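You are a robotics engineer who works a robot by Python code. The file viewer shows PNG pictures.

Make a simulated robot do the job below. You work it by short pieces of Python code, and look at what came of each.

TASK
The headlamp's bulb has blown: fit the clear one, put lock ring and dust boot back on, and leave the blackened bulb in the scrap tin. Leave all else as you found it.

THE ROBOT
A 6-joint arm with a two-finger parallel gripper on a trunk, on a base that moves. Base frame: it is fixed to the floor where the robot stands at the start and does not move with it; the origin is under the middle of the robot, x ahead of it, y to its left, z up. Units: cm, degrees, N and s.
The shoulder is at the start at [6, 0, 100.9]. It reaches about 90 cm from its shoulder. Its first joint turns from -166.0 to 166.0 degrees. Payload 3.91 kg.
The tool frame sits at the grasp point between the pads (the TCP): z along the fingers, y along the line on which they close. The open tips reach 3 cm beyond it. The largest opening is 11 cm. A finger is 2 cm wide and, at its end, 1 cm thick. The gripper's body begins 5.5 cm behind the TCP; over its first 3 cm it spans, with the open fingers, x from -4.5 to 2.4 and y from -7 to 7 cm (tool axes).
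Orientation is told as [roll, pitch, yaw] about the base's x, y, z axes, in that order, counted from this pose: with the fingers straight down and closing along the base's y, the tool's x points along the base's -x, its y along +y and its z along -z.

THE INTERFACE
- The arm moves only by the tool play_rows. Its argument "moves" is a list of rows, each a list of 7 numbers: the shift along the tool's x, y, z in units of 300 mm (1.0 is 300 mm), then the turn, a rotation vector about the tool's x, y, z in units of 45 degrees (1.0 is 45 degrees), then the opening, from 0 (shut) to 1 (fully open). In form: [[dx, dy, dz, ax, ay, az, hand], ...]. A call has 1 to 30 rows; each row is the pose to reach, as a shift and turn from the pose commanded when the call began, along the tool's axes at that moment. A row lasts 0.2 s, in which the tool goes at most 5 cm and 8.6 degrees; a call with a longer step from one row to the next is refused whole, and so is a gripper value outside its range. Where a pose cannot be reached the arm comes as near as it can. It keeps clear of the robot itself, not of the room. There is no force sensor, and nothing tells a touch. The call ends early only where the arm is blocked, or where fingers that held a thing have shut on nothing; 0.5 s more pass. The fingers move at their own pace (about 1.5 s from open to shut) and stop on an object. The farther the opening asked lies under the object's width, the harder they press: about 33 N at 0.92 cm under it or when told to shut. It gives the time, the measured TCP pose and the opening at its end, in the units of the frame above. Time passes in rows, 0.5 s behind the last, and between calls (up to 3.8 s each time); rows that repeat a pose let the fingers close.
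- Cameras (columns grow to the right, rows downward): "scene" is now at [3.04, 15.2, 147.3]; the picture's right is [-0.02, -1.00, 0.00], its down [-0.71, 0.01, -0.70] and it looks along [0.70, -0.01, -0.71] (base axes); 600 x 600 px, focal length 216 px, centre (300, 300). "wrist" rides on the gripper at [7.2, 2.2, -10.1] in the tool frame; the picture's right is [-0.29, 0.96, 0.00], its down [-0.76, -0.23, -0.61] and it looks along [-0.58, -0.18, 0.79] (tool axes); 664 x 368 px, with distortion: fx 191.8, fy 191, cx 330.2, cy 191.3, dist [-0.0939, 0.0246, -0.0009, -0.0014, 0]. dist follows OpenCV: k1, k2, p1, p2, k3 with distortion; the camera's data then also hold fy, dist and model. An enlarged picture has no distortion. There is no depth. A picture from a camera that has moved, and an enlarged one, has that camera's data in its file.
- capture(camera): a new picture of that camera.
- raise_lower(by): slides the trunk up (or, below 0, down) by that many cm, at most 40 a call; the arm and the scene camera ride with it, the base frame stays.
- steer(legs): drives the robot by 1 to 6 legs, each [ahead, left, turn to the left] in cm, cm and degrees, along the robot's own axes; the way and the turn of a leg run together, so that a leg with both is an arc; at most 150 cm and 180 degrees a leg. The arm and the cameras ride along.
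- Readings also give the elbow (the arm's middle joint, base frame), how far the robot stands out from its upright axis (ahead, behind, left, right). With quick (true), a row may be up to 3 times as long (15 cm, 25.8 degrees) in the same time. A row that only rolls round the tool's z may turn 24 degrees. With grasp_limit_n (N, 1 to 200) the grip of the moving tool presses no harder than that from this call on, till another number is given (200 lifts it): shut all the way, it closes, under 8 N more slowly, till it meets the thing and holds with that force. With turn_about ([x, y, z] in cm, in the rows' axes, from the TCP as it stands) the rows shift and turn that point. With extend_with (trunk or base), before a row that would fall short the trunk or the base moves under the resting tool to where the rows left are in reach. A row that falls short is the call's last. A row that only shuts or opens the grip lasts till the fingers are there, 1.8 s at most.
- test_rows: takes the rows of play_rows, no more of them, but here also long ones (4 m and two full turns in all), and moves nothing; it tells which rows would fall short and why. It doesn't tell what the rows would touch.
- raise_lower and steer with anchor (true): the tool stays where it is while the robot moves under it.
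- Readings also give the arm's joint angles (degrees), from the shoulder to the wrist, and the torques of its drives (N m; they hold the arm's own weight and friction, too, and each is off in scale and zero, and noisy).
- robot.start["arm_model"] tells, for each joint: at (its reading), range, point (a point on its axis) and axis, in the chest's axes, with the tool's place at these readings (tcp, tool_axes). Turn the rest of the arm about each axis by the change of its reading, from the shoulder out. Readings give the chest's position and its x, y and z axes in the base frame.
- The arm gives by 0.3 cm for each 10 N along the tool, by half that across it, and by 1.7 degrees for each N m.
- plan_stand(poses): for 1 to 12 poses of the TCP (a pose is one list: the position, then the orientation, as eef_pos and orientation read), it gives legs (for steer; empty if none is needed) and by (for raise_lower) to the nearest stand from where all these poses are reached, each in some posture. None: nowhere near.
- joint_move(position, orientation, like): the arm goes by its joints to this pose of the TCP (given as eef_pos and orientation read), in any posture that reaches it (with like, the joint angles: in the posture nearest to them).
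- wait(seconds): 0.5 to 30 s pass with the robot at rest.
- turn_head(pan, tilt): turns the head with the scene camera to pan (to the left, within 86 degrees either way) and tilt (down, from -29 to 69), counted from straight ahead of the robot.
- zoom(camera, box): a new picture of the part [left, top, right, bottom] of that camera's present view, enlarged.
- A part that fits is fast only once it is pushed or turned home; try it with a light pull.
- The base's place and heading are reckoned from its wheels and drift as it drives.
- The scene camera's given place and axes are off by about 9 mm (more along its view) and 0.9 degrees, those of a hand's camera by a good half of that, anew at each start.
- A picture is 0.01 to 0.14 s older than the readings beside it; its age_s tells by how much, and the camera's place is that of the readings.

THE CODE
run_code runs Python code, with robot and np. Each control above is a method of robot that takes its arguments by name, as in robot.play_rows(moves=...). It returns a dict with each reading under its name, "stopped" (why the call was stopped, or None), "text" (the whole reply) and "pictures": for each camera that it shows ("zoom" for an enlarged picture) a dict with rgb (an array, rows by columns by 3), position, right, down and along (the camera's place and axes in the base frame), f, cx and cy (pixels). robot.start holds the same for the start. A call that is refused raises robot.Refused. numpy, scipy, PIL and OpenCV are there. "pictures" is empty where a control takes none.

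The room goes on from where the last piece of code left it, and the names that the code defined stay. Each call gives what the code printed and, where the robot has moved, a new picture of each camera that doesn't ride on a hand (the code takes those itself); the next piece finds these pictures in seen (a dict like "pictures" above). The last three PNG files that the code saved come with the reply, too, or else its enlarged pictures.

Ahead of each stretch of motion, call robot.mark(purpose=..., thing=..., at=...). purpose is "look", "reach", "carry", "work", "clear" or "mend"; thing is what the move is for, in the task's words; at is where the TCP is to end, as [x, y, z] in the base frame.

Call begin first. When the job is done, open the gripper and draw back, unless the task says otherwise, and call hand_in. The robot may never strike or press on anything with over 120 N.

Request:
begin()

```text
The code runs in /workdir/runs/start0.
time: 0.0
eef_pos: [39.56, 5.01, 115.27]
orientation: [0.0, 0.0, -0.1]
grip_width: 10.99
joint angles: [-8.3, 4.9, 0.0, 82.7, 0.0, 92.4, 8.3]
joint torques: [-0.23, -5.51, -0.52, -9.28, -0.1, 0.07, -0.08]
elbow: [6.24, -0.12, 137.25]
trunk travel left (down, up): [-44.9, 14.1]
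robot x, y, heading: [0.07, 0.23, -0.1]
stands out: [44.0, 29.6, 29.6, 29.6]
chest position: [-0.07, 0.05, 100.98]
chest axes: [[1.0, 0.0, -0.0002], [0.0, 1.0, -0.0005], [0.0002, 0.0005, 1.0]]
head pan, tilt: [-1.0, 45.4]
at 0 s; pictures: scene
```

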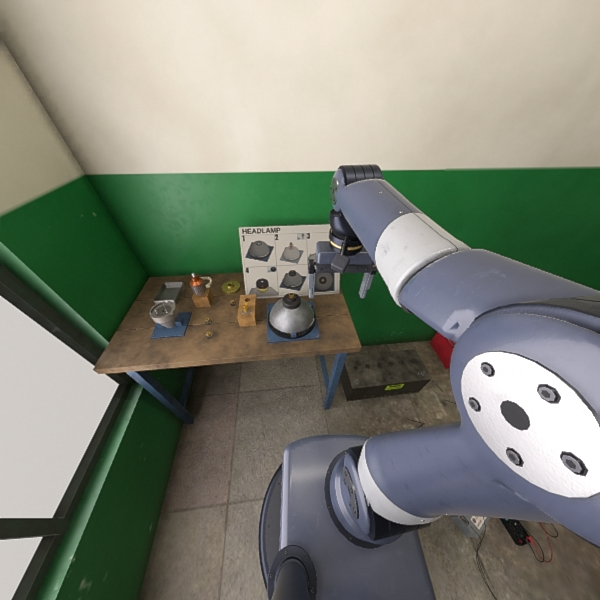

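```python
from PIL import Image
import json
def save(p,name,scale=1):
    im=Image.fromarray(np.asarray(p['rgb']).astype(np.uint8))
    if scale!=1: im=im.resize((int(im.width*scale),int(im.height*scale)),Image.LANCZOS)
    im.save(name)
print(robot.start.keys())
print(robot.start['arm_model'])
z=robot.zoom(camera='scene',box=[235,215,345,325])
print(z['text']); print({k:v for k,v in z['pictures']['zoom'].items() if k!='rgb'}, z['pictures']['zoom']['rgb'].shape)
save(z['pictures']['zoom'],'a.png')
z2=robot.zoom(camera='scene',box=[135,250,265,380])
save(z2['pictures']['zoom'],'b.png')
w=robot.capture(camera='wrist'); print(w['pictures'].keys())
save(w['pictures']['wrist'],'c.png',1.5)
```

```text
dict_keys(['stopped', 'text', 'time', 'eef_pos', 'orientation', 'grip_width', 'joint angles', 'joint torques', 'elbow', 'trunk travel left (down, up)', 'robot x, y, heading', 'stands out', 'chest position', 'chest axes', 'head pan, tilt', 'pictures', 'arm_model'])
{'at': [-8.31, 4.87, 0.0, 82.72, 0.0, 92.42, 8.3], 'range': [[-164.0, 164.0], [-84.0, 118.0], [0.0, 0.0], [2.0, 152.0], [-164.0, 164.0], [-115.0, 115.0], [-172.0, 172.0]], 'point': [[5.98, -0.04, -16.55], [5.98, -0.05, 0.02], [6.89, 0.07, 10.9], [6.06, -0.06, 36.54], [16.82, 1.51, 34.0], [39.41, 4.81, 34.97], [39.41, 4.81, 27.97]], 'axis': [[0.0002, 0.0005, -1.0], [-0.1445, 0.9895, 0.0005], [0.0, 0.0, 0.0], [-0.1445, 0.9895, 0.0005], [0.9886, 0.1443, 0.0424], [-0.1445, 0.9895, 0.0005], [0.0002, 0.0005, -1.0]], 'slides': [False, False, False, False, False, False, False], 'tcp': [39.41, 4.82, 14.47], 'tool_axes': [[-1.0, -0.0001, -0.0002], [-0.0001, 1.0, 0.0005], [0.0002, 0.0005, -1.0]]}
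5.46 times; it has an f, cx and cy of its own
{'position': array([  3.04,  15.2 , 147.3 ]), 'right': array([-1.720e-02, -9.999e-01,  5.000e-04]), 'down': array([-0.7117,  0.0118, -0.7024]), 'along': array([ 0.7022, -0.0124, -0.7118]), 'f': 1176.7, 'cx': 354.5, 'cy': 463.6, 'age_s': 0.03} (600, 600, 3)
dict_keys(['wrist'])
at 0 s; pictures: a.png, b.png, c.png
```

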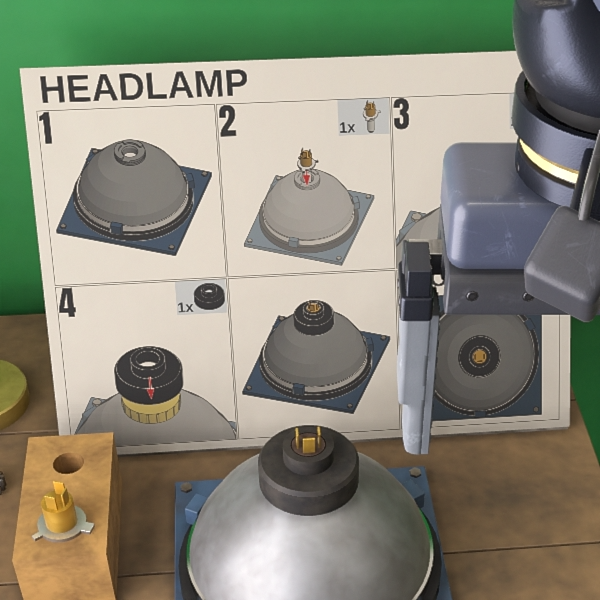

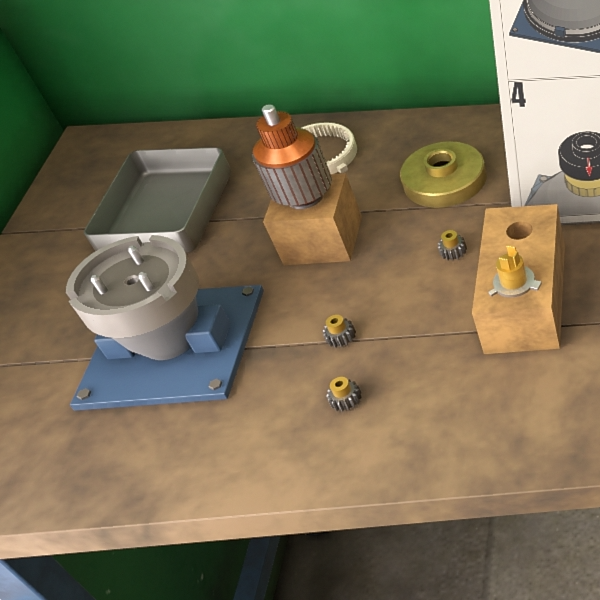

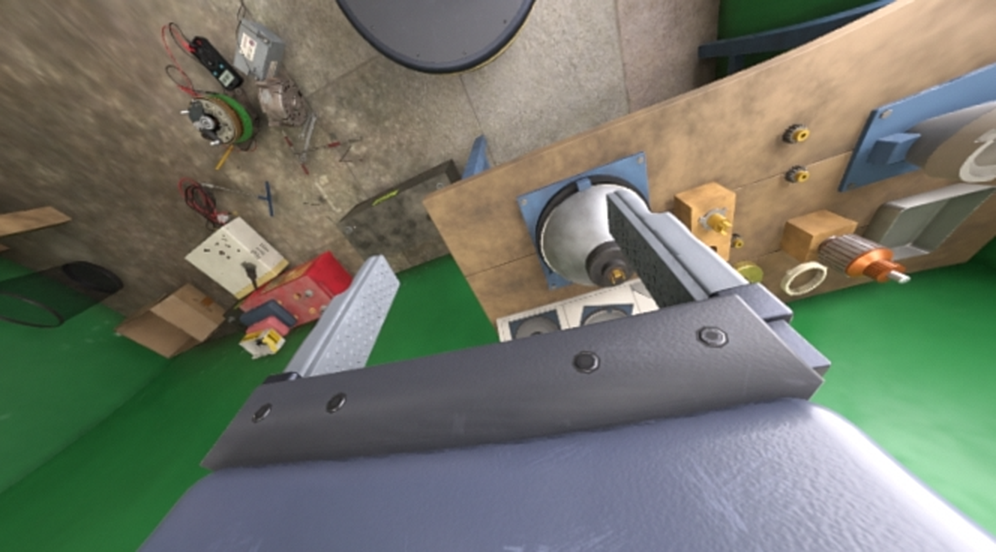

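```python
def Z(cam,box,name=None,scale=1):
    z=robot.zoom(camera=cam,box=box)
    p=z['pictures']['zoom']
    if name: save(p,name,scale)
    return p
p1=Z('scene',[240,228,312,300],'a.png',1.6)
p2=Z('scene',[262,283,322,343],'b.png',1.6)
p3=Z('scene',[228,290,268,330],'c.png',1.6)
print(p1['rgb'].shape,p2['rgb'].shape,p3['rgb'].shape)
```

```text
(600, 600, 3) (600, 600, 3) (600, 600, 3)
at 0 s; pictures: a.png, b.png, c.png
```

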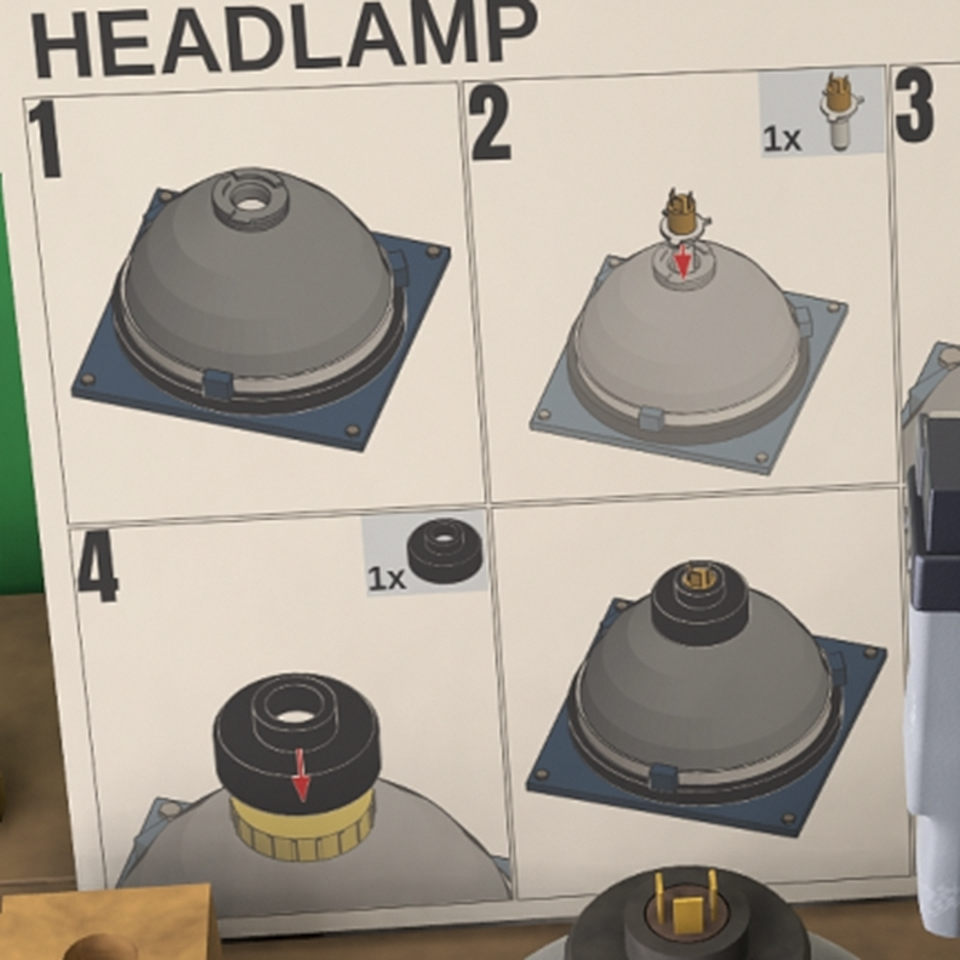

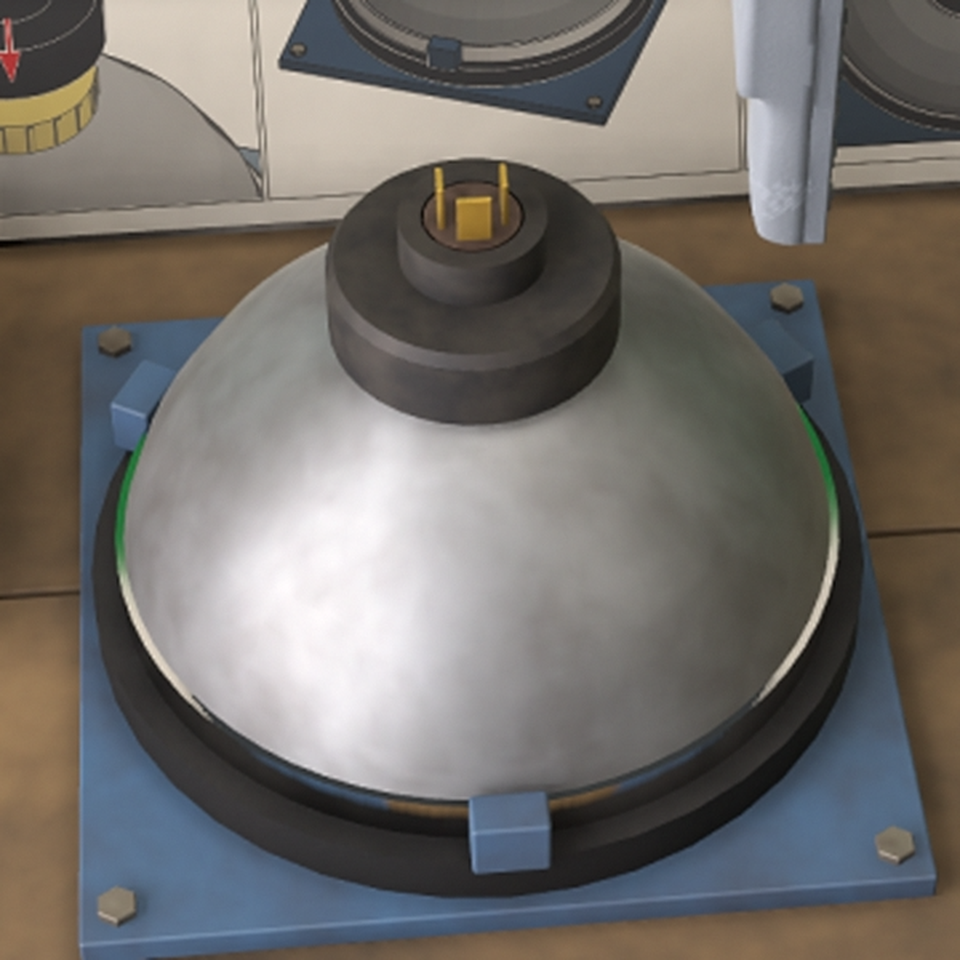

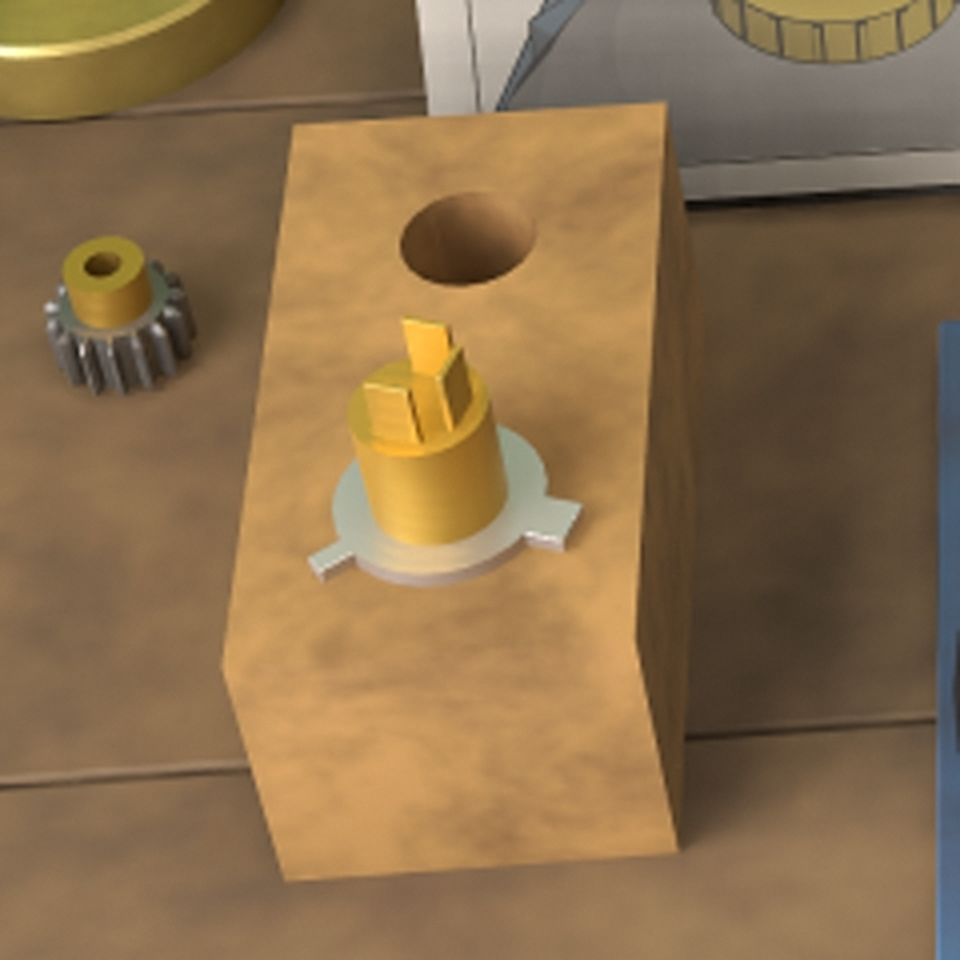

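```python
w1=Z('wrist',[335,95,455,215],'a.png',1.5)
w2=Z('wrist',[440,110,520,190],'b.png',1.5)
w3=Z('wrist',[500,60,664,220],'c.png',1.5)
for w in (w1,w2,w3): print({k:v for k,v in w.items() if k!='rgb'}, w['rgb'].shape)
```

```text
{'position': array([ 32.29,   7.2 , 125.53]), 'right': array([ 0.2899,  0.9571, -0.0014]), 'down': array([ 0.7615, -0.2298,  0.6061]), 'along': array([ 0.5797, -0.1768, -0.7954]), 'f': 557.3, 'cx': 132.0, 'cy': 297.8, 'age_s': 0.035} (370, 664, 3)
{'position': array([ 32.29,   7.2 , 125.53]), 'right': array([ 0.2899,  0.9571, -0.0014]), 'down': array([ 0.7615, -0.2298,  0.6061]), 'along': array([ 0.5797, -0.1768, -0.7954]), 'f': 809.2, 'cx': -346.0, 'cy': 375.1, 'age_s': 0.035} (370, 664, 3)
{'position': array([ 32.29,   7.2 , 125.53]), 'right': array([ 0.2899,  0.9571, -0.0014]), 'down': array([ 0.7615, -0.2298,  0.6061]), 'along': array([ 0.5797, -0.1768, -0.7954]), 'f': 403.0, 'cx': -180.2, 'cy': 302.6, 'age_s': 0.035} (370, 664, 3)
at 0 s; pictures: a.png, b.png, c.png
```

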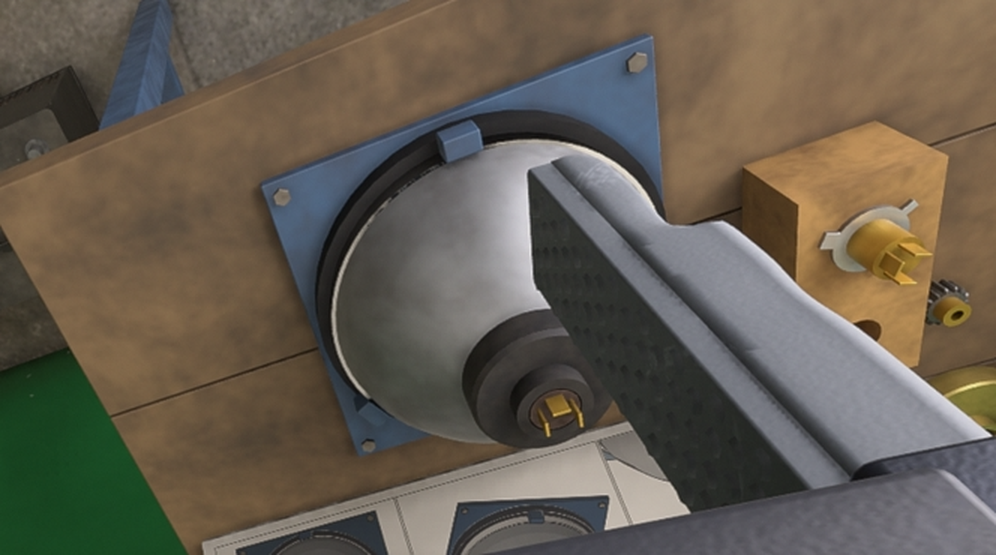

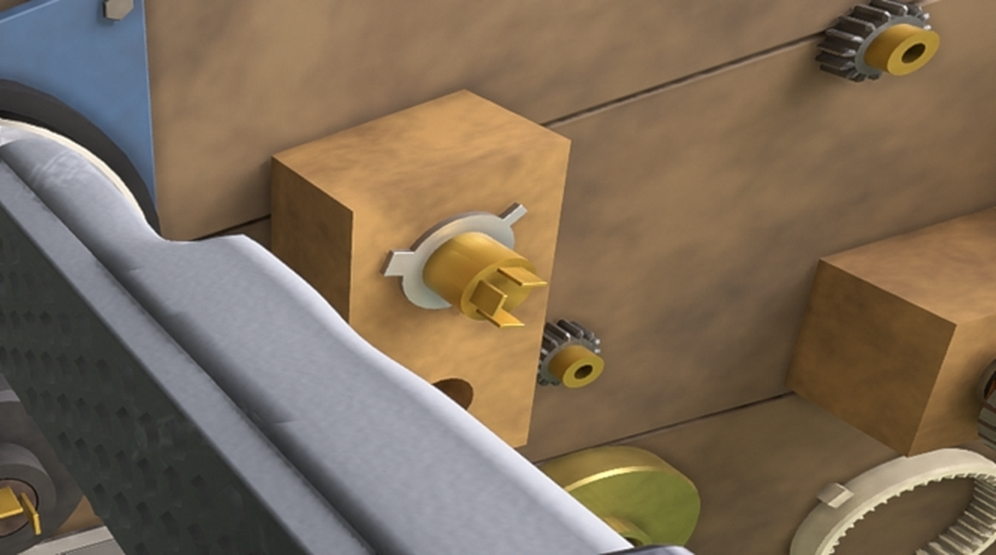

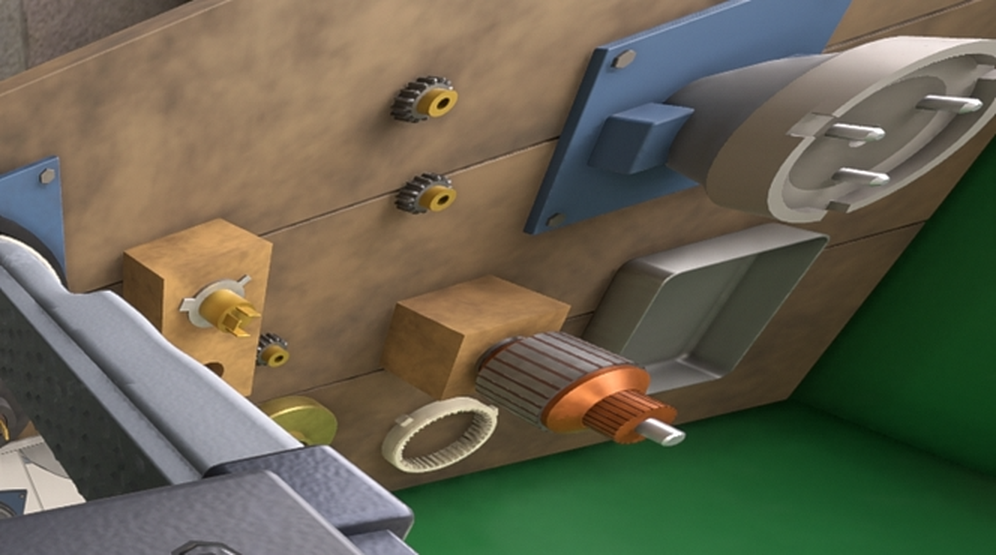

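```python
def ray(p,u,v,s=1):
    u=u/s; v=v/s
    d=np.array(p['along'])+np.array(p['right'])*(u-p['cx'])/p['f']+np.array(p['down'])*(v-p['cy'])/p.get('fy',p['f'])
    return np.array(p['position'],float), d/np.linalg.norm(d)
def tri(*rays):
    A=np.zeros((3,3));b=np.zeros(3)
    for o,d in rays:
        M=np.eye(3)-np.outer(d,d);A+=M;b+=M@o
    X=np.linalg.solve(A,b)
    return X,[float(np.linalg.norm(np.cross(X-o,d))) for o,d in rays]
def onz(r,z):
    o,d=r; return o+d*(z-o[2])/d[2]
def proj(p,X,s=1):
    v=np.array(X,float)-np.array(p['position'])
    a=v@np.array(p['along'])
    return np.stack([(p['cx']+p['f']*(v@np.array(p['right']))/a)*s,(p['cy']+p.get('fy',p['f'])*(v@np.array(p['down']))/a)*s],-1)
np.set_printoptions(precision=2,suppress=True,linewidth=150)
zb=z2['pictures']['zoom']
for n,a,b in [('boltNL',(116,903),(636,62)),('boltNR',(895,843),(281,197)),('boltFR',(787,296),(369,446)),('cNL',(80,946),(652,38)),('cNR',(934,877),(262,187)),('bulbtop',(472,215),(556,412))]:
    print(n,*tri(ray(p2,*a,1.6),ray(w1,*b,1.5)))
for n,a,b in [('spare',(420,405),(497,292)),('tNL',(224,662),(571,140)),('tNR',(637,637),(352,211)),('tFL',(294,125),(527,445)),('bNL',(286,881),(465,89)),('bNR',(679,852),(272,158)),('gear',(102,263),(583,371))]:
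    print(n,*tri(ray(p3,*a,1.6),ray(w2,*b,1.5)))
for n,a,b in [('gear1',(339,383),(443,103)),('gear2',(334,321),(443,199)),('bolt',(215,384),(624,59)),('bolt2',(247,290),(556,219)),('shaft',(268,109),(676,437))]:
    print(n,*tri(ray(zb,*a),ray(w3,*b,1.5)))
```

```text
boltNL [48.45 25.48 80.53] [0.29350732106101796, 0.29350732106101424]
boltNR [50.24  7.09 79.99] [0.533358992638584, 0.5333589926385872]
boltFR [72.69  8.59 75.4 ] [0.23974047372624288, 0.23974047372625826]
cNL [47.6  26.32 80.15] [0.2279765710158702, 0.22797657101587315]
cNR [49.45  6.22 79.76] [0.5354120358192493, 0.535412035819252]
bulbtop [60.48 17.37 91.05] [0.02933315402340597, 0.029333154023401302]
spare [59.04 34.91 87.25] [0.05713876869635875, 0.057138768696345626]
tNL [55.24 37.62 85.39] [0.047276525643051695, 0.047276525643063366]
tNR [56.11 31.41 84.8 ] [0.06567410786489988, 0.06567410786488743]
tFL [68.07 38.98 84.83] [0.13733411233054593, 0.13733411233052228]
bNL [55.27 37.76 79.78] [0.06703256962506549, 0.06703256962504976]
bNR [56.26 31.58 79.14] [0.06490808529171886, 0.06490808529172372]
gear [67.66 42.87 81.77] [0.05199536330921961, 0.051995363309188726]
gear1 [50.22 47.69 82.81] [0.09690669127536737, 0.09690669127539436]
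gear2 [56.83 50.05 82.58] [0.03101101340259315, 0.03101101340260824]
bolt [51.05 58.12 81.84] [0.048420345688054915, 0.04842034568807561]
bolt2 [61.26 59.17 81.6 ] [0.04693733664832956, 0.046937336648333335]
shaft [68.24 54.51 96.36] [0.1848626212356, 0.1848626212356229]
at 0 s; pictures: none, as the robot has not moved
```

```python
s0=robot.start['pictures']['scene']
for n,a in [('edgeL',(96,368)),('edgeR',(360,345)),('farL',(149,277)),('farR',(340,280))]:
    print(n,onz(ray(s0,*a),80))
for n,a in [('legR',(327,408)),('legL',(190,423)),('wallfloor',(160,500)),('wallfloor2',(130,590)),('wallfloor3',(197,370))]:
    print(n,onz(ray(s0,*a),0))
for n,a in [('tinFL',(135,150)),('tinFR',(226,148)),('tinNL',(86,232)),('tinNR',(190,230))]:
    print(n,onz(ray(zb,*a),83))
r=robot.plan_stand(poses=[[58,17.5,92,0,0,0],[59,35,86,0,0,0],[68,66,88,0,0,0],[58,17.5,108,0,0,0]])
print(r['text'])
pb=Z('scene',[295,222,345,300],'a.png',1.5)
pt=Z('scene',[145,270,215,340],'b.png',1.5)
pp=Z('scene',[244,234,280,270],'c.png',1.6)
```

```text
edgeL [38.65 82.74 80.  ]
edgeR [46.09 -7.39 80.  ]
farL [86.49 87.68 80.  ]
farR [82.67 -5.5  80.  ]
legR [50.65 -3.04  0.  ]
legL [43.44 81.96  0.  ]
wallfloor [ 8.82 85.16  0.  ]
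wallfloor2 [-18.4   85.58   0.  ]
wallfloor3 [78.17 88.68  0.  ]
tinFL [78.69 75.64 83.  ]
tinFR [78.85 66.78 83.  ]
tinNL [67.34 75.26 83.  ]
tinNR [67.44 65.94 83.  ]
legs: [[15.0, 37.5, 0.0]]
by: 0.0
at 0 s; pictures: scene, a.png, b.png, c.png
```

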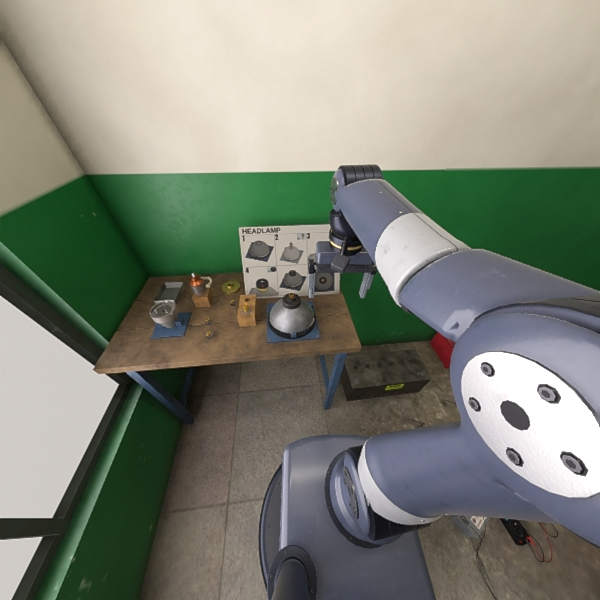

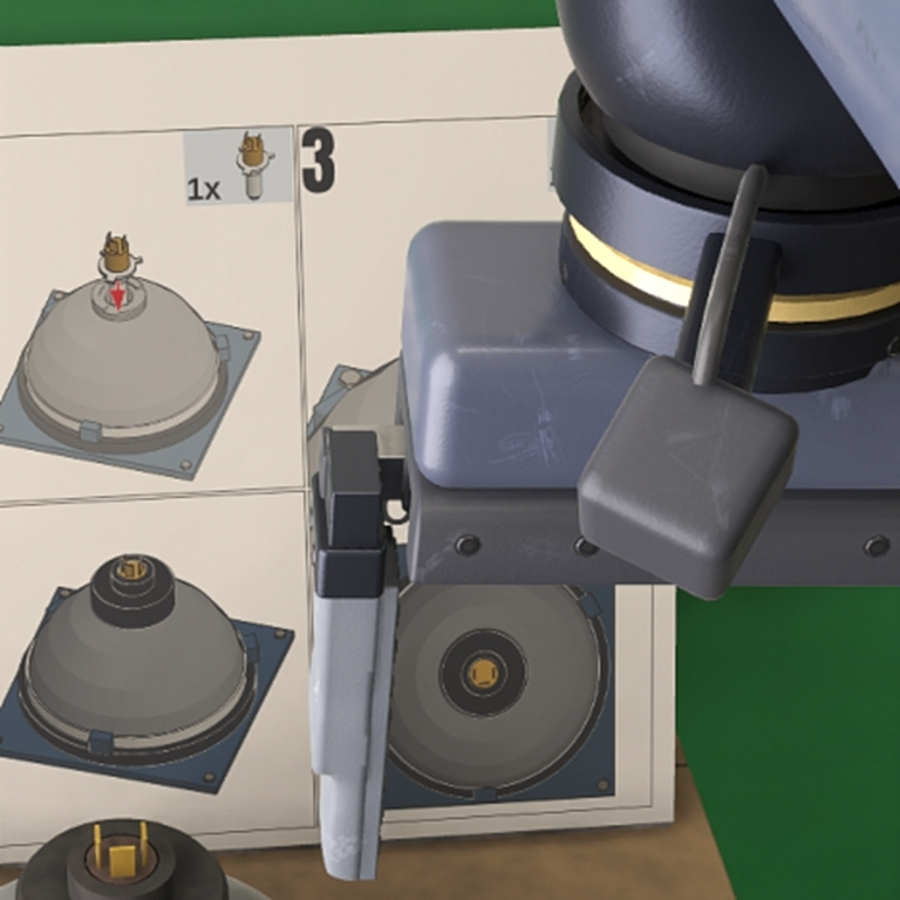

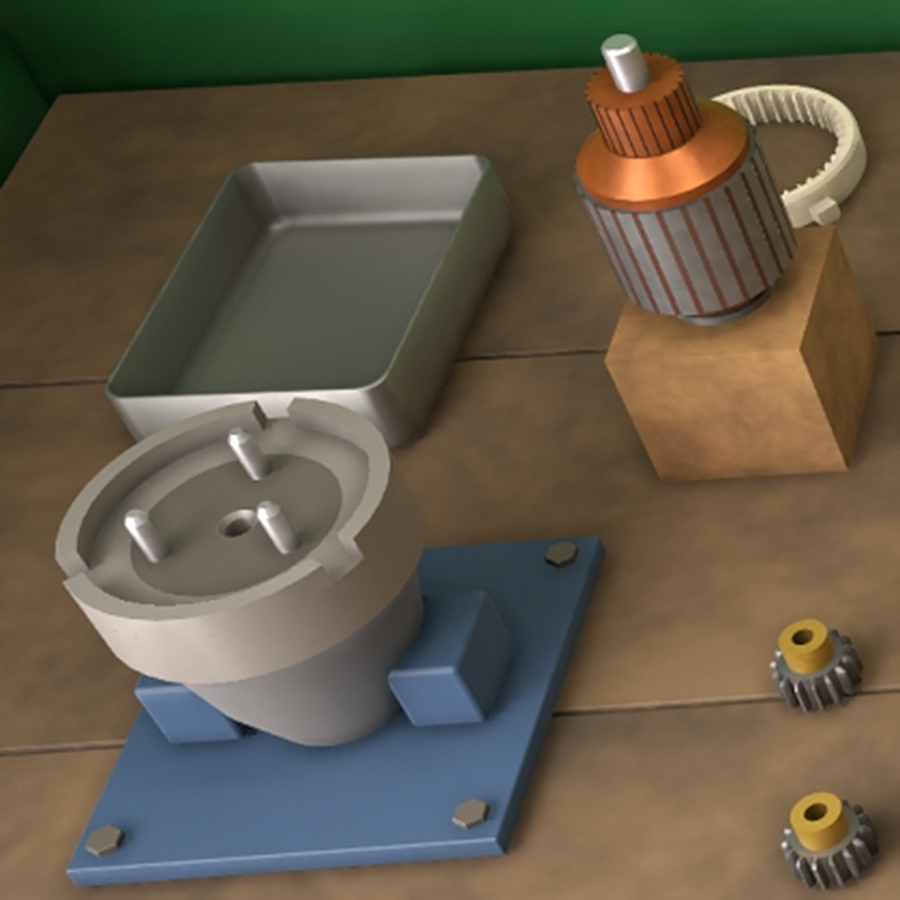

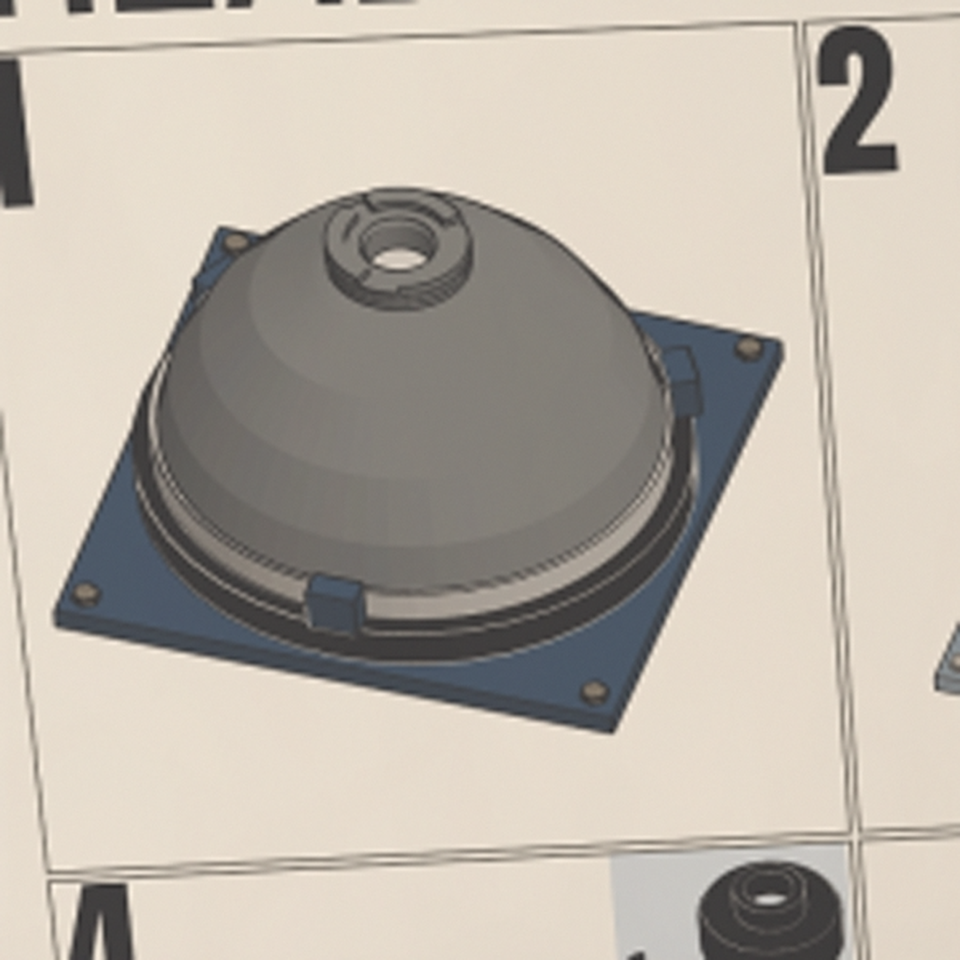

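```python
from scipy.spatial.transform import Rotation as Rot
from scipy.optimize import least_squares
R0=np.diag([-1.,1,-1])
def Rof(rpy): return Rot.from_euler('xyz',rpy,degrees=True).as_matrix()@R0
def rpyof(R): return Rot.from_matrix(R@R0.T).as_euler('xyz',degrees=True)
def row(p0,Ra,p,Rb,h):
    return list(Ra.T@(np.array(p,float)-p0)/30)+list(Rot.from_matrix(Ra.T@Rb).as_rotvec(degrees=True)/45)+[h]
def Rz(a): return Rot.from_euler('z',a,degrees=True).as_matrix()
P0=np.array(robot.start['eef_pos']);RA=Rof(robot.start['orientation'])
def segd(a,b,c,d):
    t=np.linspace(0,1,60)[:,None]
    return np.min(np.linalg.norm((a+(b-a)*t)[:,None]-(c+(d-c)*t)[None],axis=2))
for hd in (0,-15,-25,-35):
    B=np.array([11,41,0.]);Rb=Rz(hd)
    loc=lambda X:Rb.T@(np.array(X,float)-B)
    L=loc([58,17.5,93]);S=np.array([6,0,101.]);W=L+[0,0,22.5];C=np.array([3,15.2,147.3])
    v=W-S;d=np.linalg.norm(v);a=(36.5**2-33.75**2+d*d)/(2*d);h=np.sqrt(36.5**2-a*a)
    n=np.array([0,0,1.])-v*v[2]/d/d;n/=np.linalg.norm(n);E=S+v/d*a+n*h
    print(hd,'clear',segd(C,L,S,E).round(1),segd(C,L,E,W).round(1),segd(C,L,E,E).round(1),'dist',np.linalg.norm(C-L).round(1))
    rows=[row(P0,RA,loc(X),Rof([0,0,y]),1) for X,y in [([58,17.5,94],0),([59,35,90],0),([47,35,83],0),([65,60,110],40),([73,71,105],40),([73,71,86],40)]]
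    print(robot.test_rows(moves=rows)['text'])
```

```text
0 clear 6.8 11.3 11.3 dist 79.9
every row is in reach
-15 clear 8.5 11.5 11.5 dist 77.2
every row is in reach
-25 clear 9.4 11.4 11.4 dist 75.4
every row is in reach
-35 clear 10.0 11.0 11.2 dist 73.5
would fall short: row 5 (row 5: joint 3 at its end (1 is at the shoulder); short by 0.9 cm and 0.0 degrees; another posture of the arm reaches the last pose; with extend_with the robot looks for a place from which the rows are in reach)
at 0 s; pictures: scene
```

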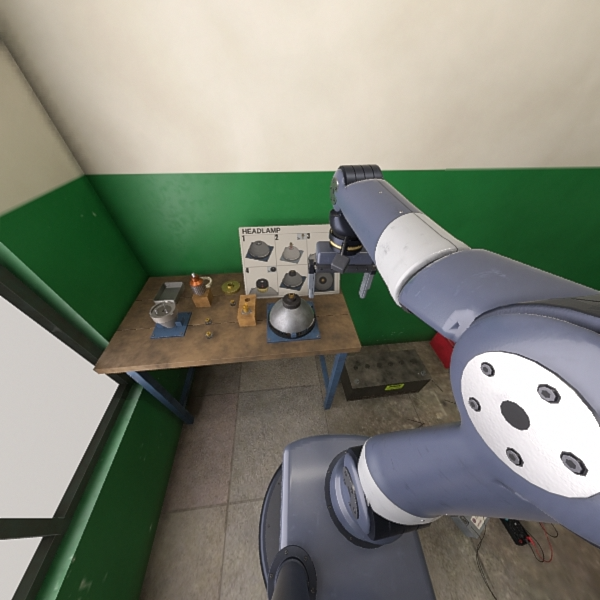

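```python
pboot0=Z('scene',[274,283,310,319])
t=-22.;d=np.array([11,42,0.])
leg=Rz(-t/2)@d/np.sinc(np.radians(t/2)/np.pi)
print(leg)
robot.mark(purpose='reach',thing='dust boot',at=[49.4,31.7,115.3])
r=robot.steer(legs=[[float(leg[0]),float(leg[1]),t]])
print(r['text'])
last=r
w=robot.capture(camera='wrist');save(w['pictures']['wrist'],'c.png',1.5)
```

```text
[ 2.8  43.59  0.  ]
time: 2.9
eef_pos: [49.82, 31.99, 115.28]
orientation: [0.0, 0.0, -22.6]
grip_width: 10.99
joint angles: [-8.3, 4.8, 0.0, 82.7, 0.0, 92.4, 8.3]
joint torques: [-0.39, -5.24, -0.49, -9.2, -0.1, 0.06, -0.05]
elbow: [16.99, 40.24, 137.68]
trunk travel left (down, up): [-44.9, 14.1]
robot x, y, heading: [11.34, 42.79, -22.4]
stands out: [44.0, 29.6, 29.6, 29.6]
chest position: [11.37, 42.62, 100.91]
chest axes: [[0.923, -0.3848, -0.0002], [0.3848, 0.923, -0.0006], [0.0004, 0.0004, 1.0]]
head pan, tilt: [-1.0, 45.4]
at 3 s; pictures: scene, c.png
```

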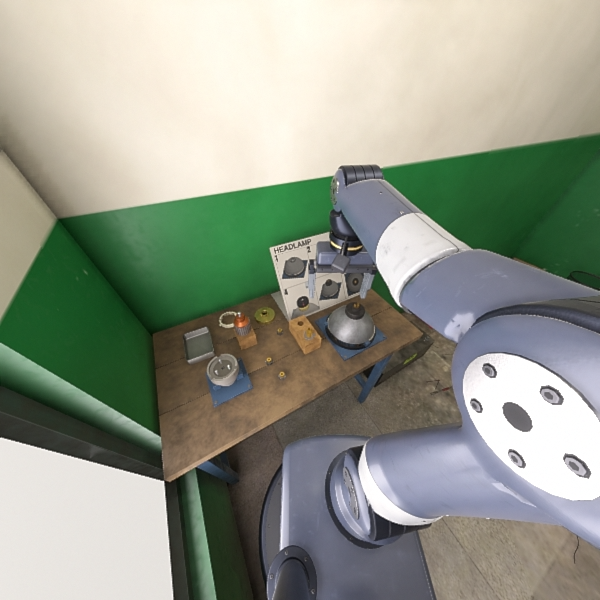

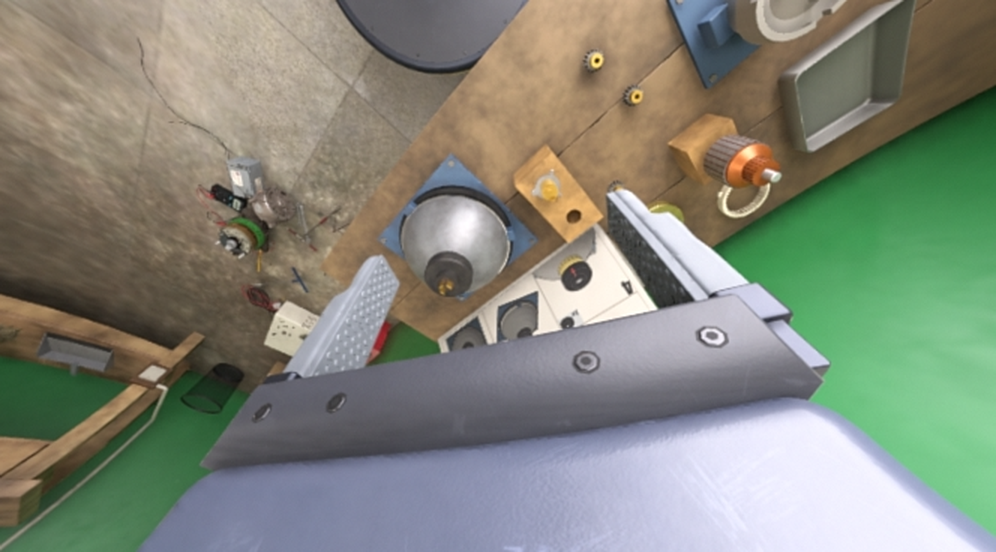

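```python
s1=Z('scene',[310,290,390,370],'a.png',1.6)
w4=Z('wrist',[230,98,420,204],'b.png',1.8)
s2=Z('scene',[284,313,328,357],'c.png',1.6)
```

```text
at 3 s; pictures: a.png, b.png, c.png
```

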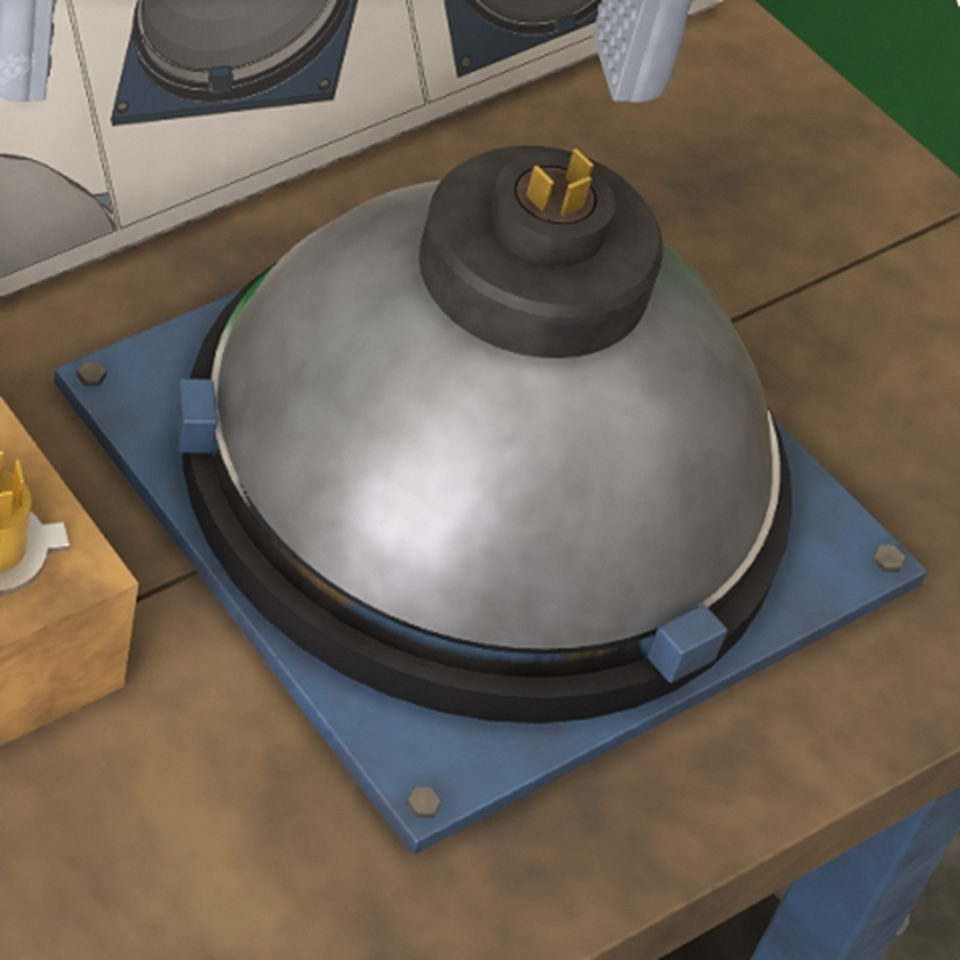

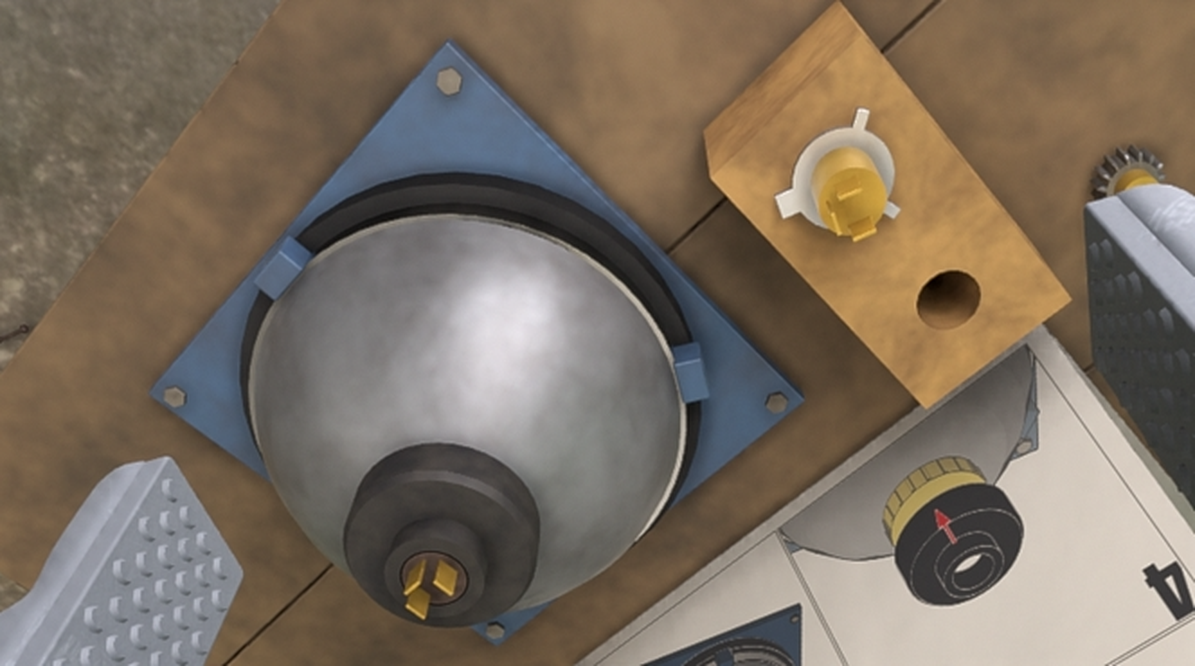

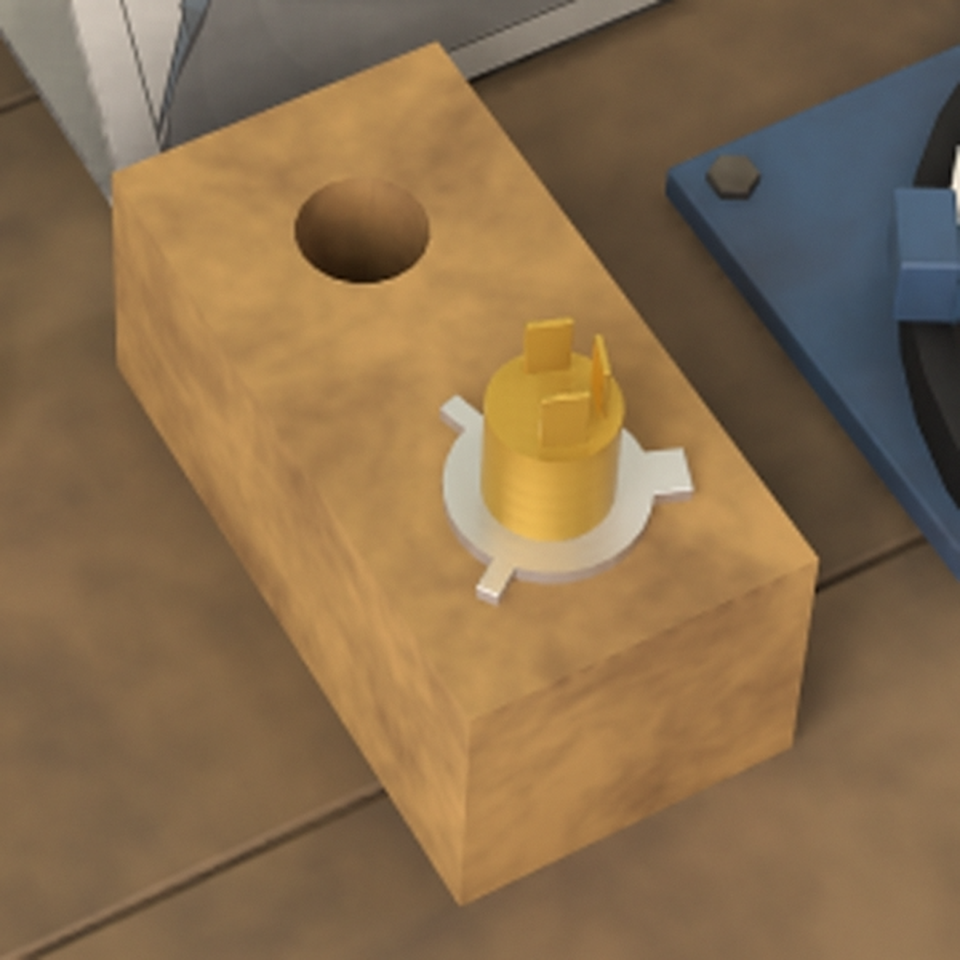

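```python
s3=Z('scene',[337,293,373,329],'a.png',1.5)
w5=Z('wrist',[244,152,354,213],'b.png',1.8)
w6=Z('wrist',[315,96,431,163],'c.png',1.8)
```

```text
at 3 s; pictures: a.png, b.png, c.png
```

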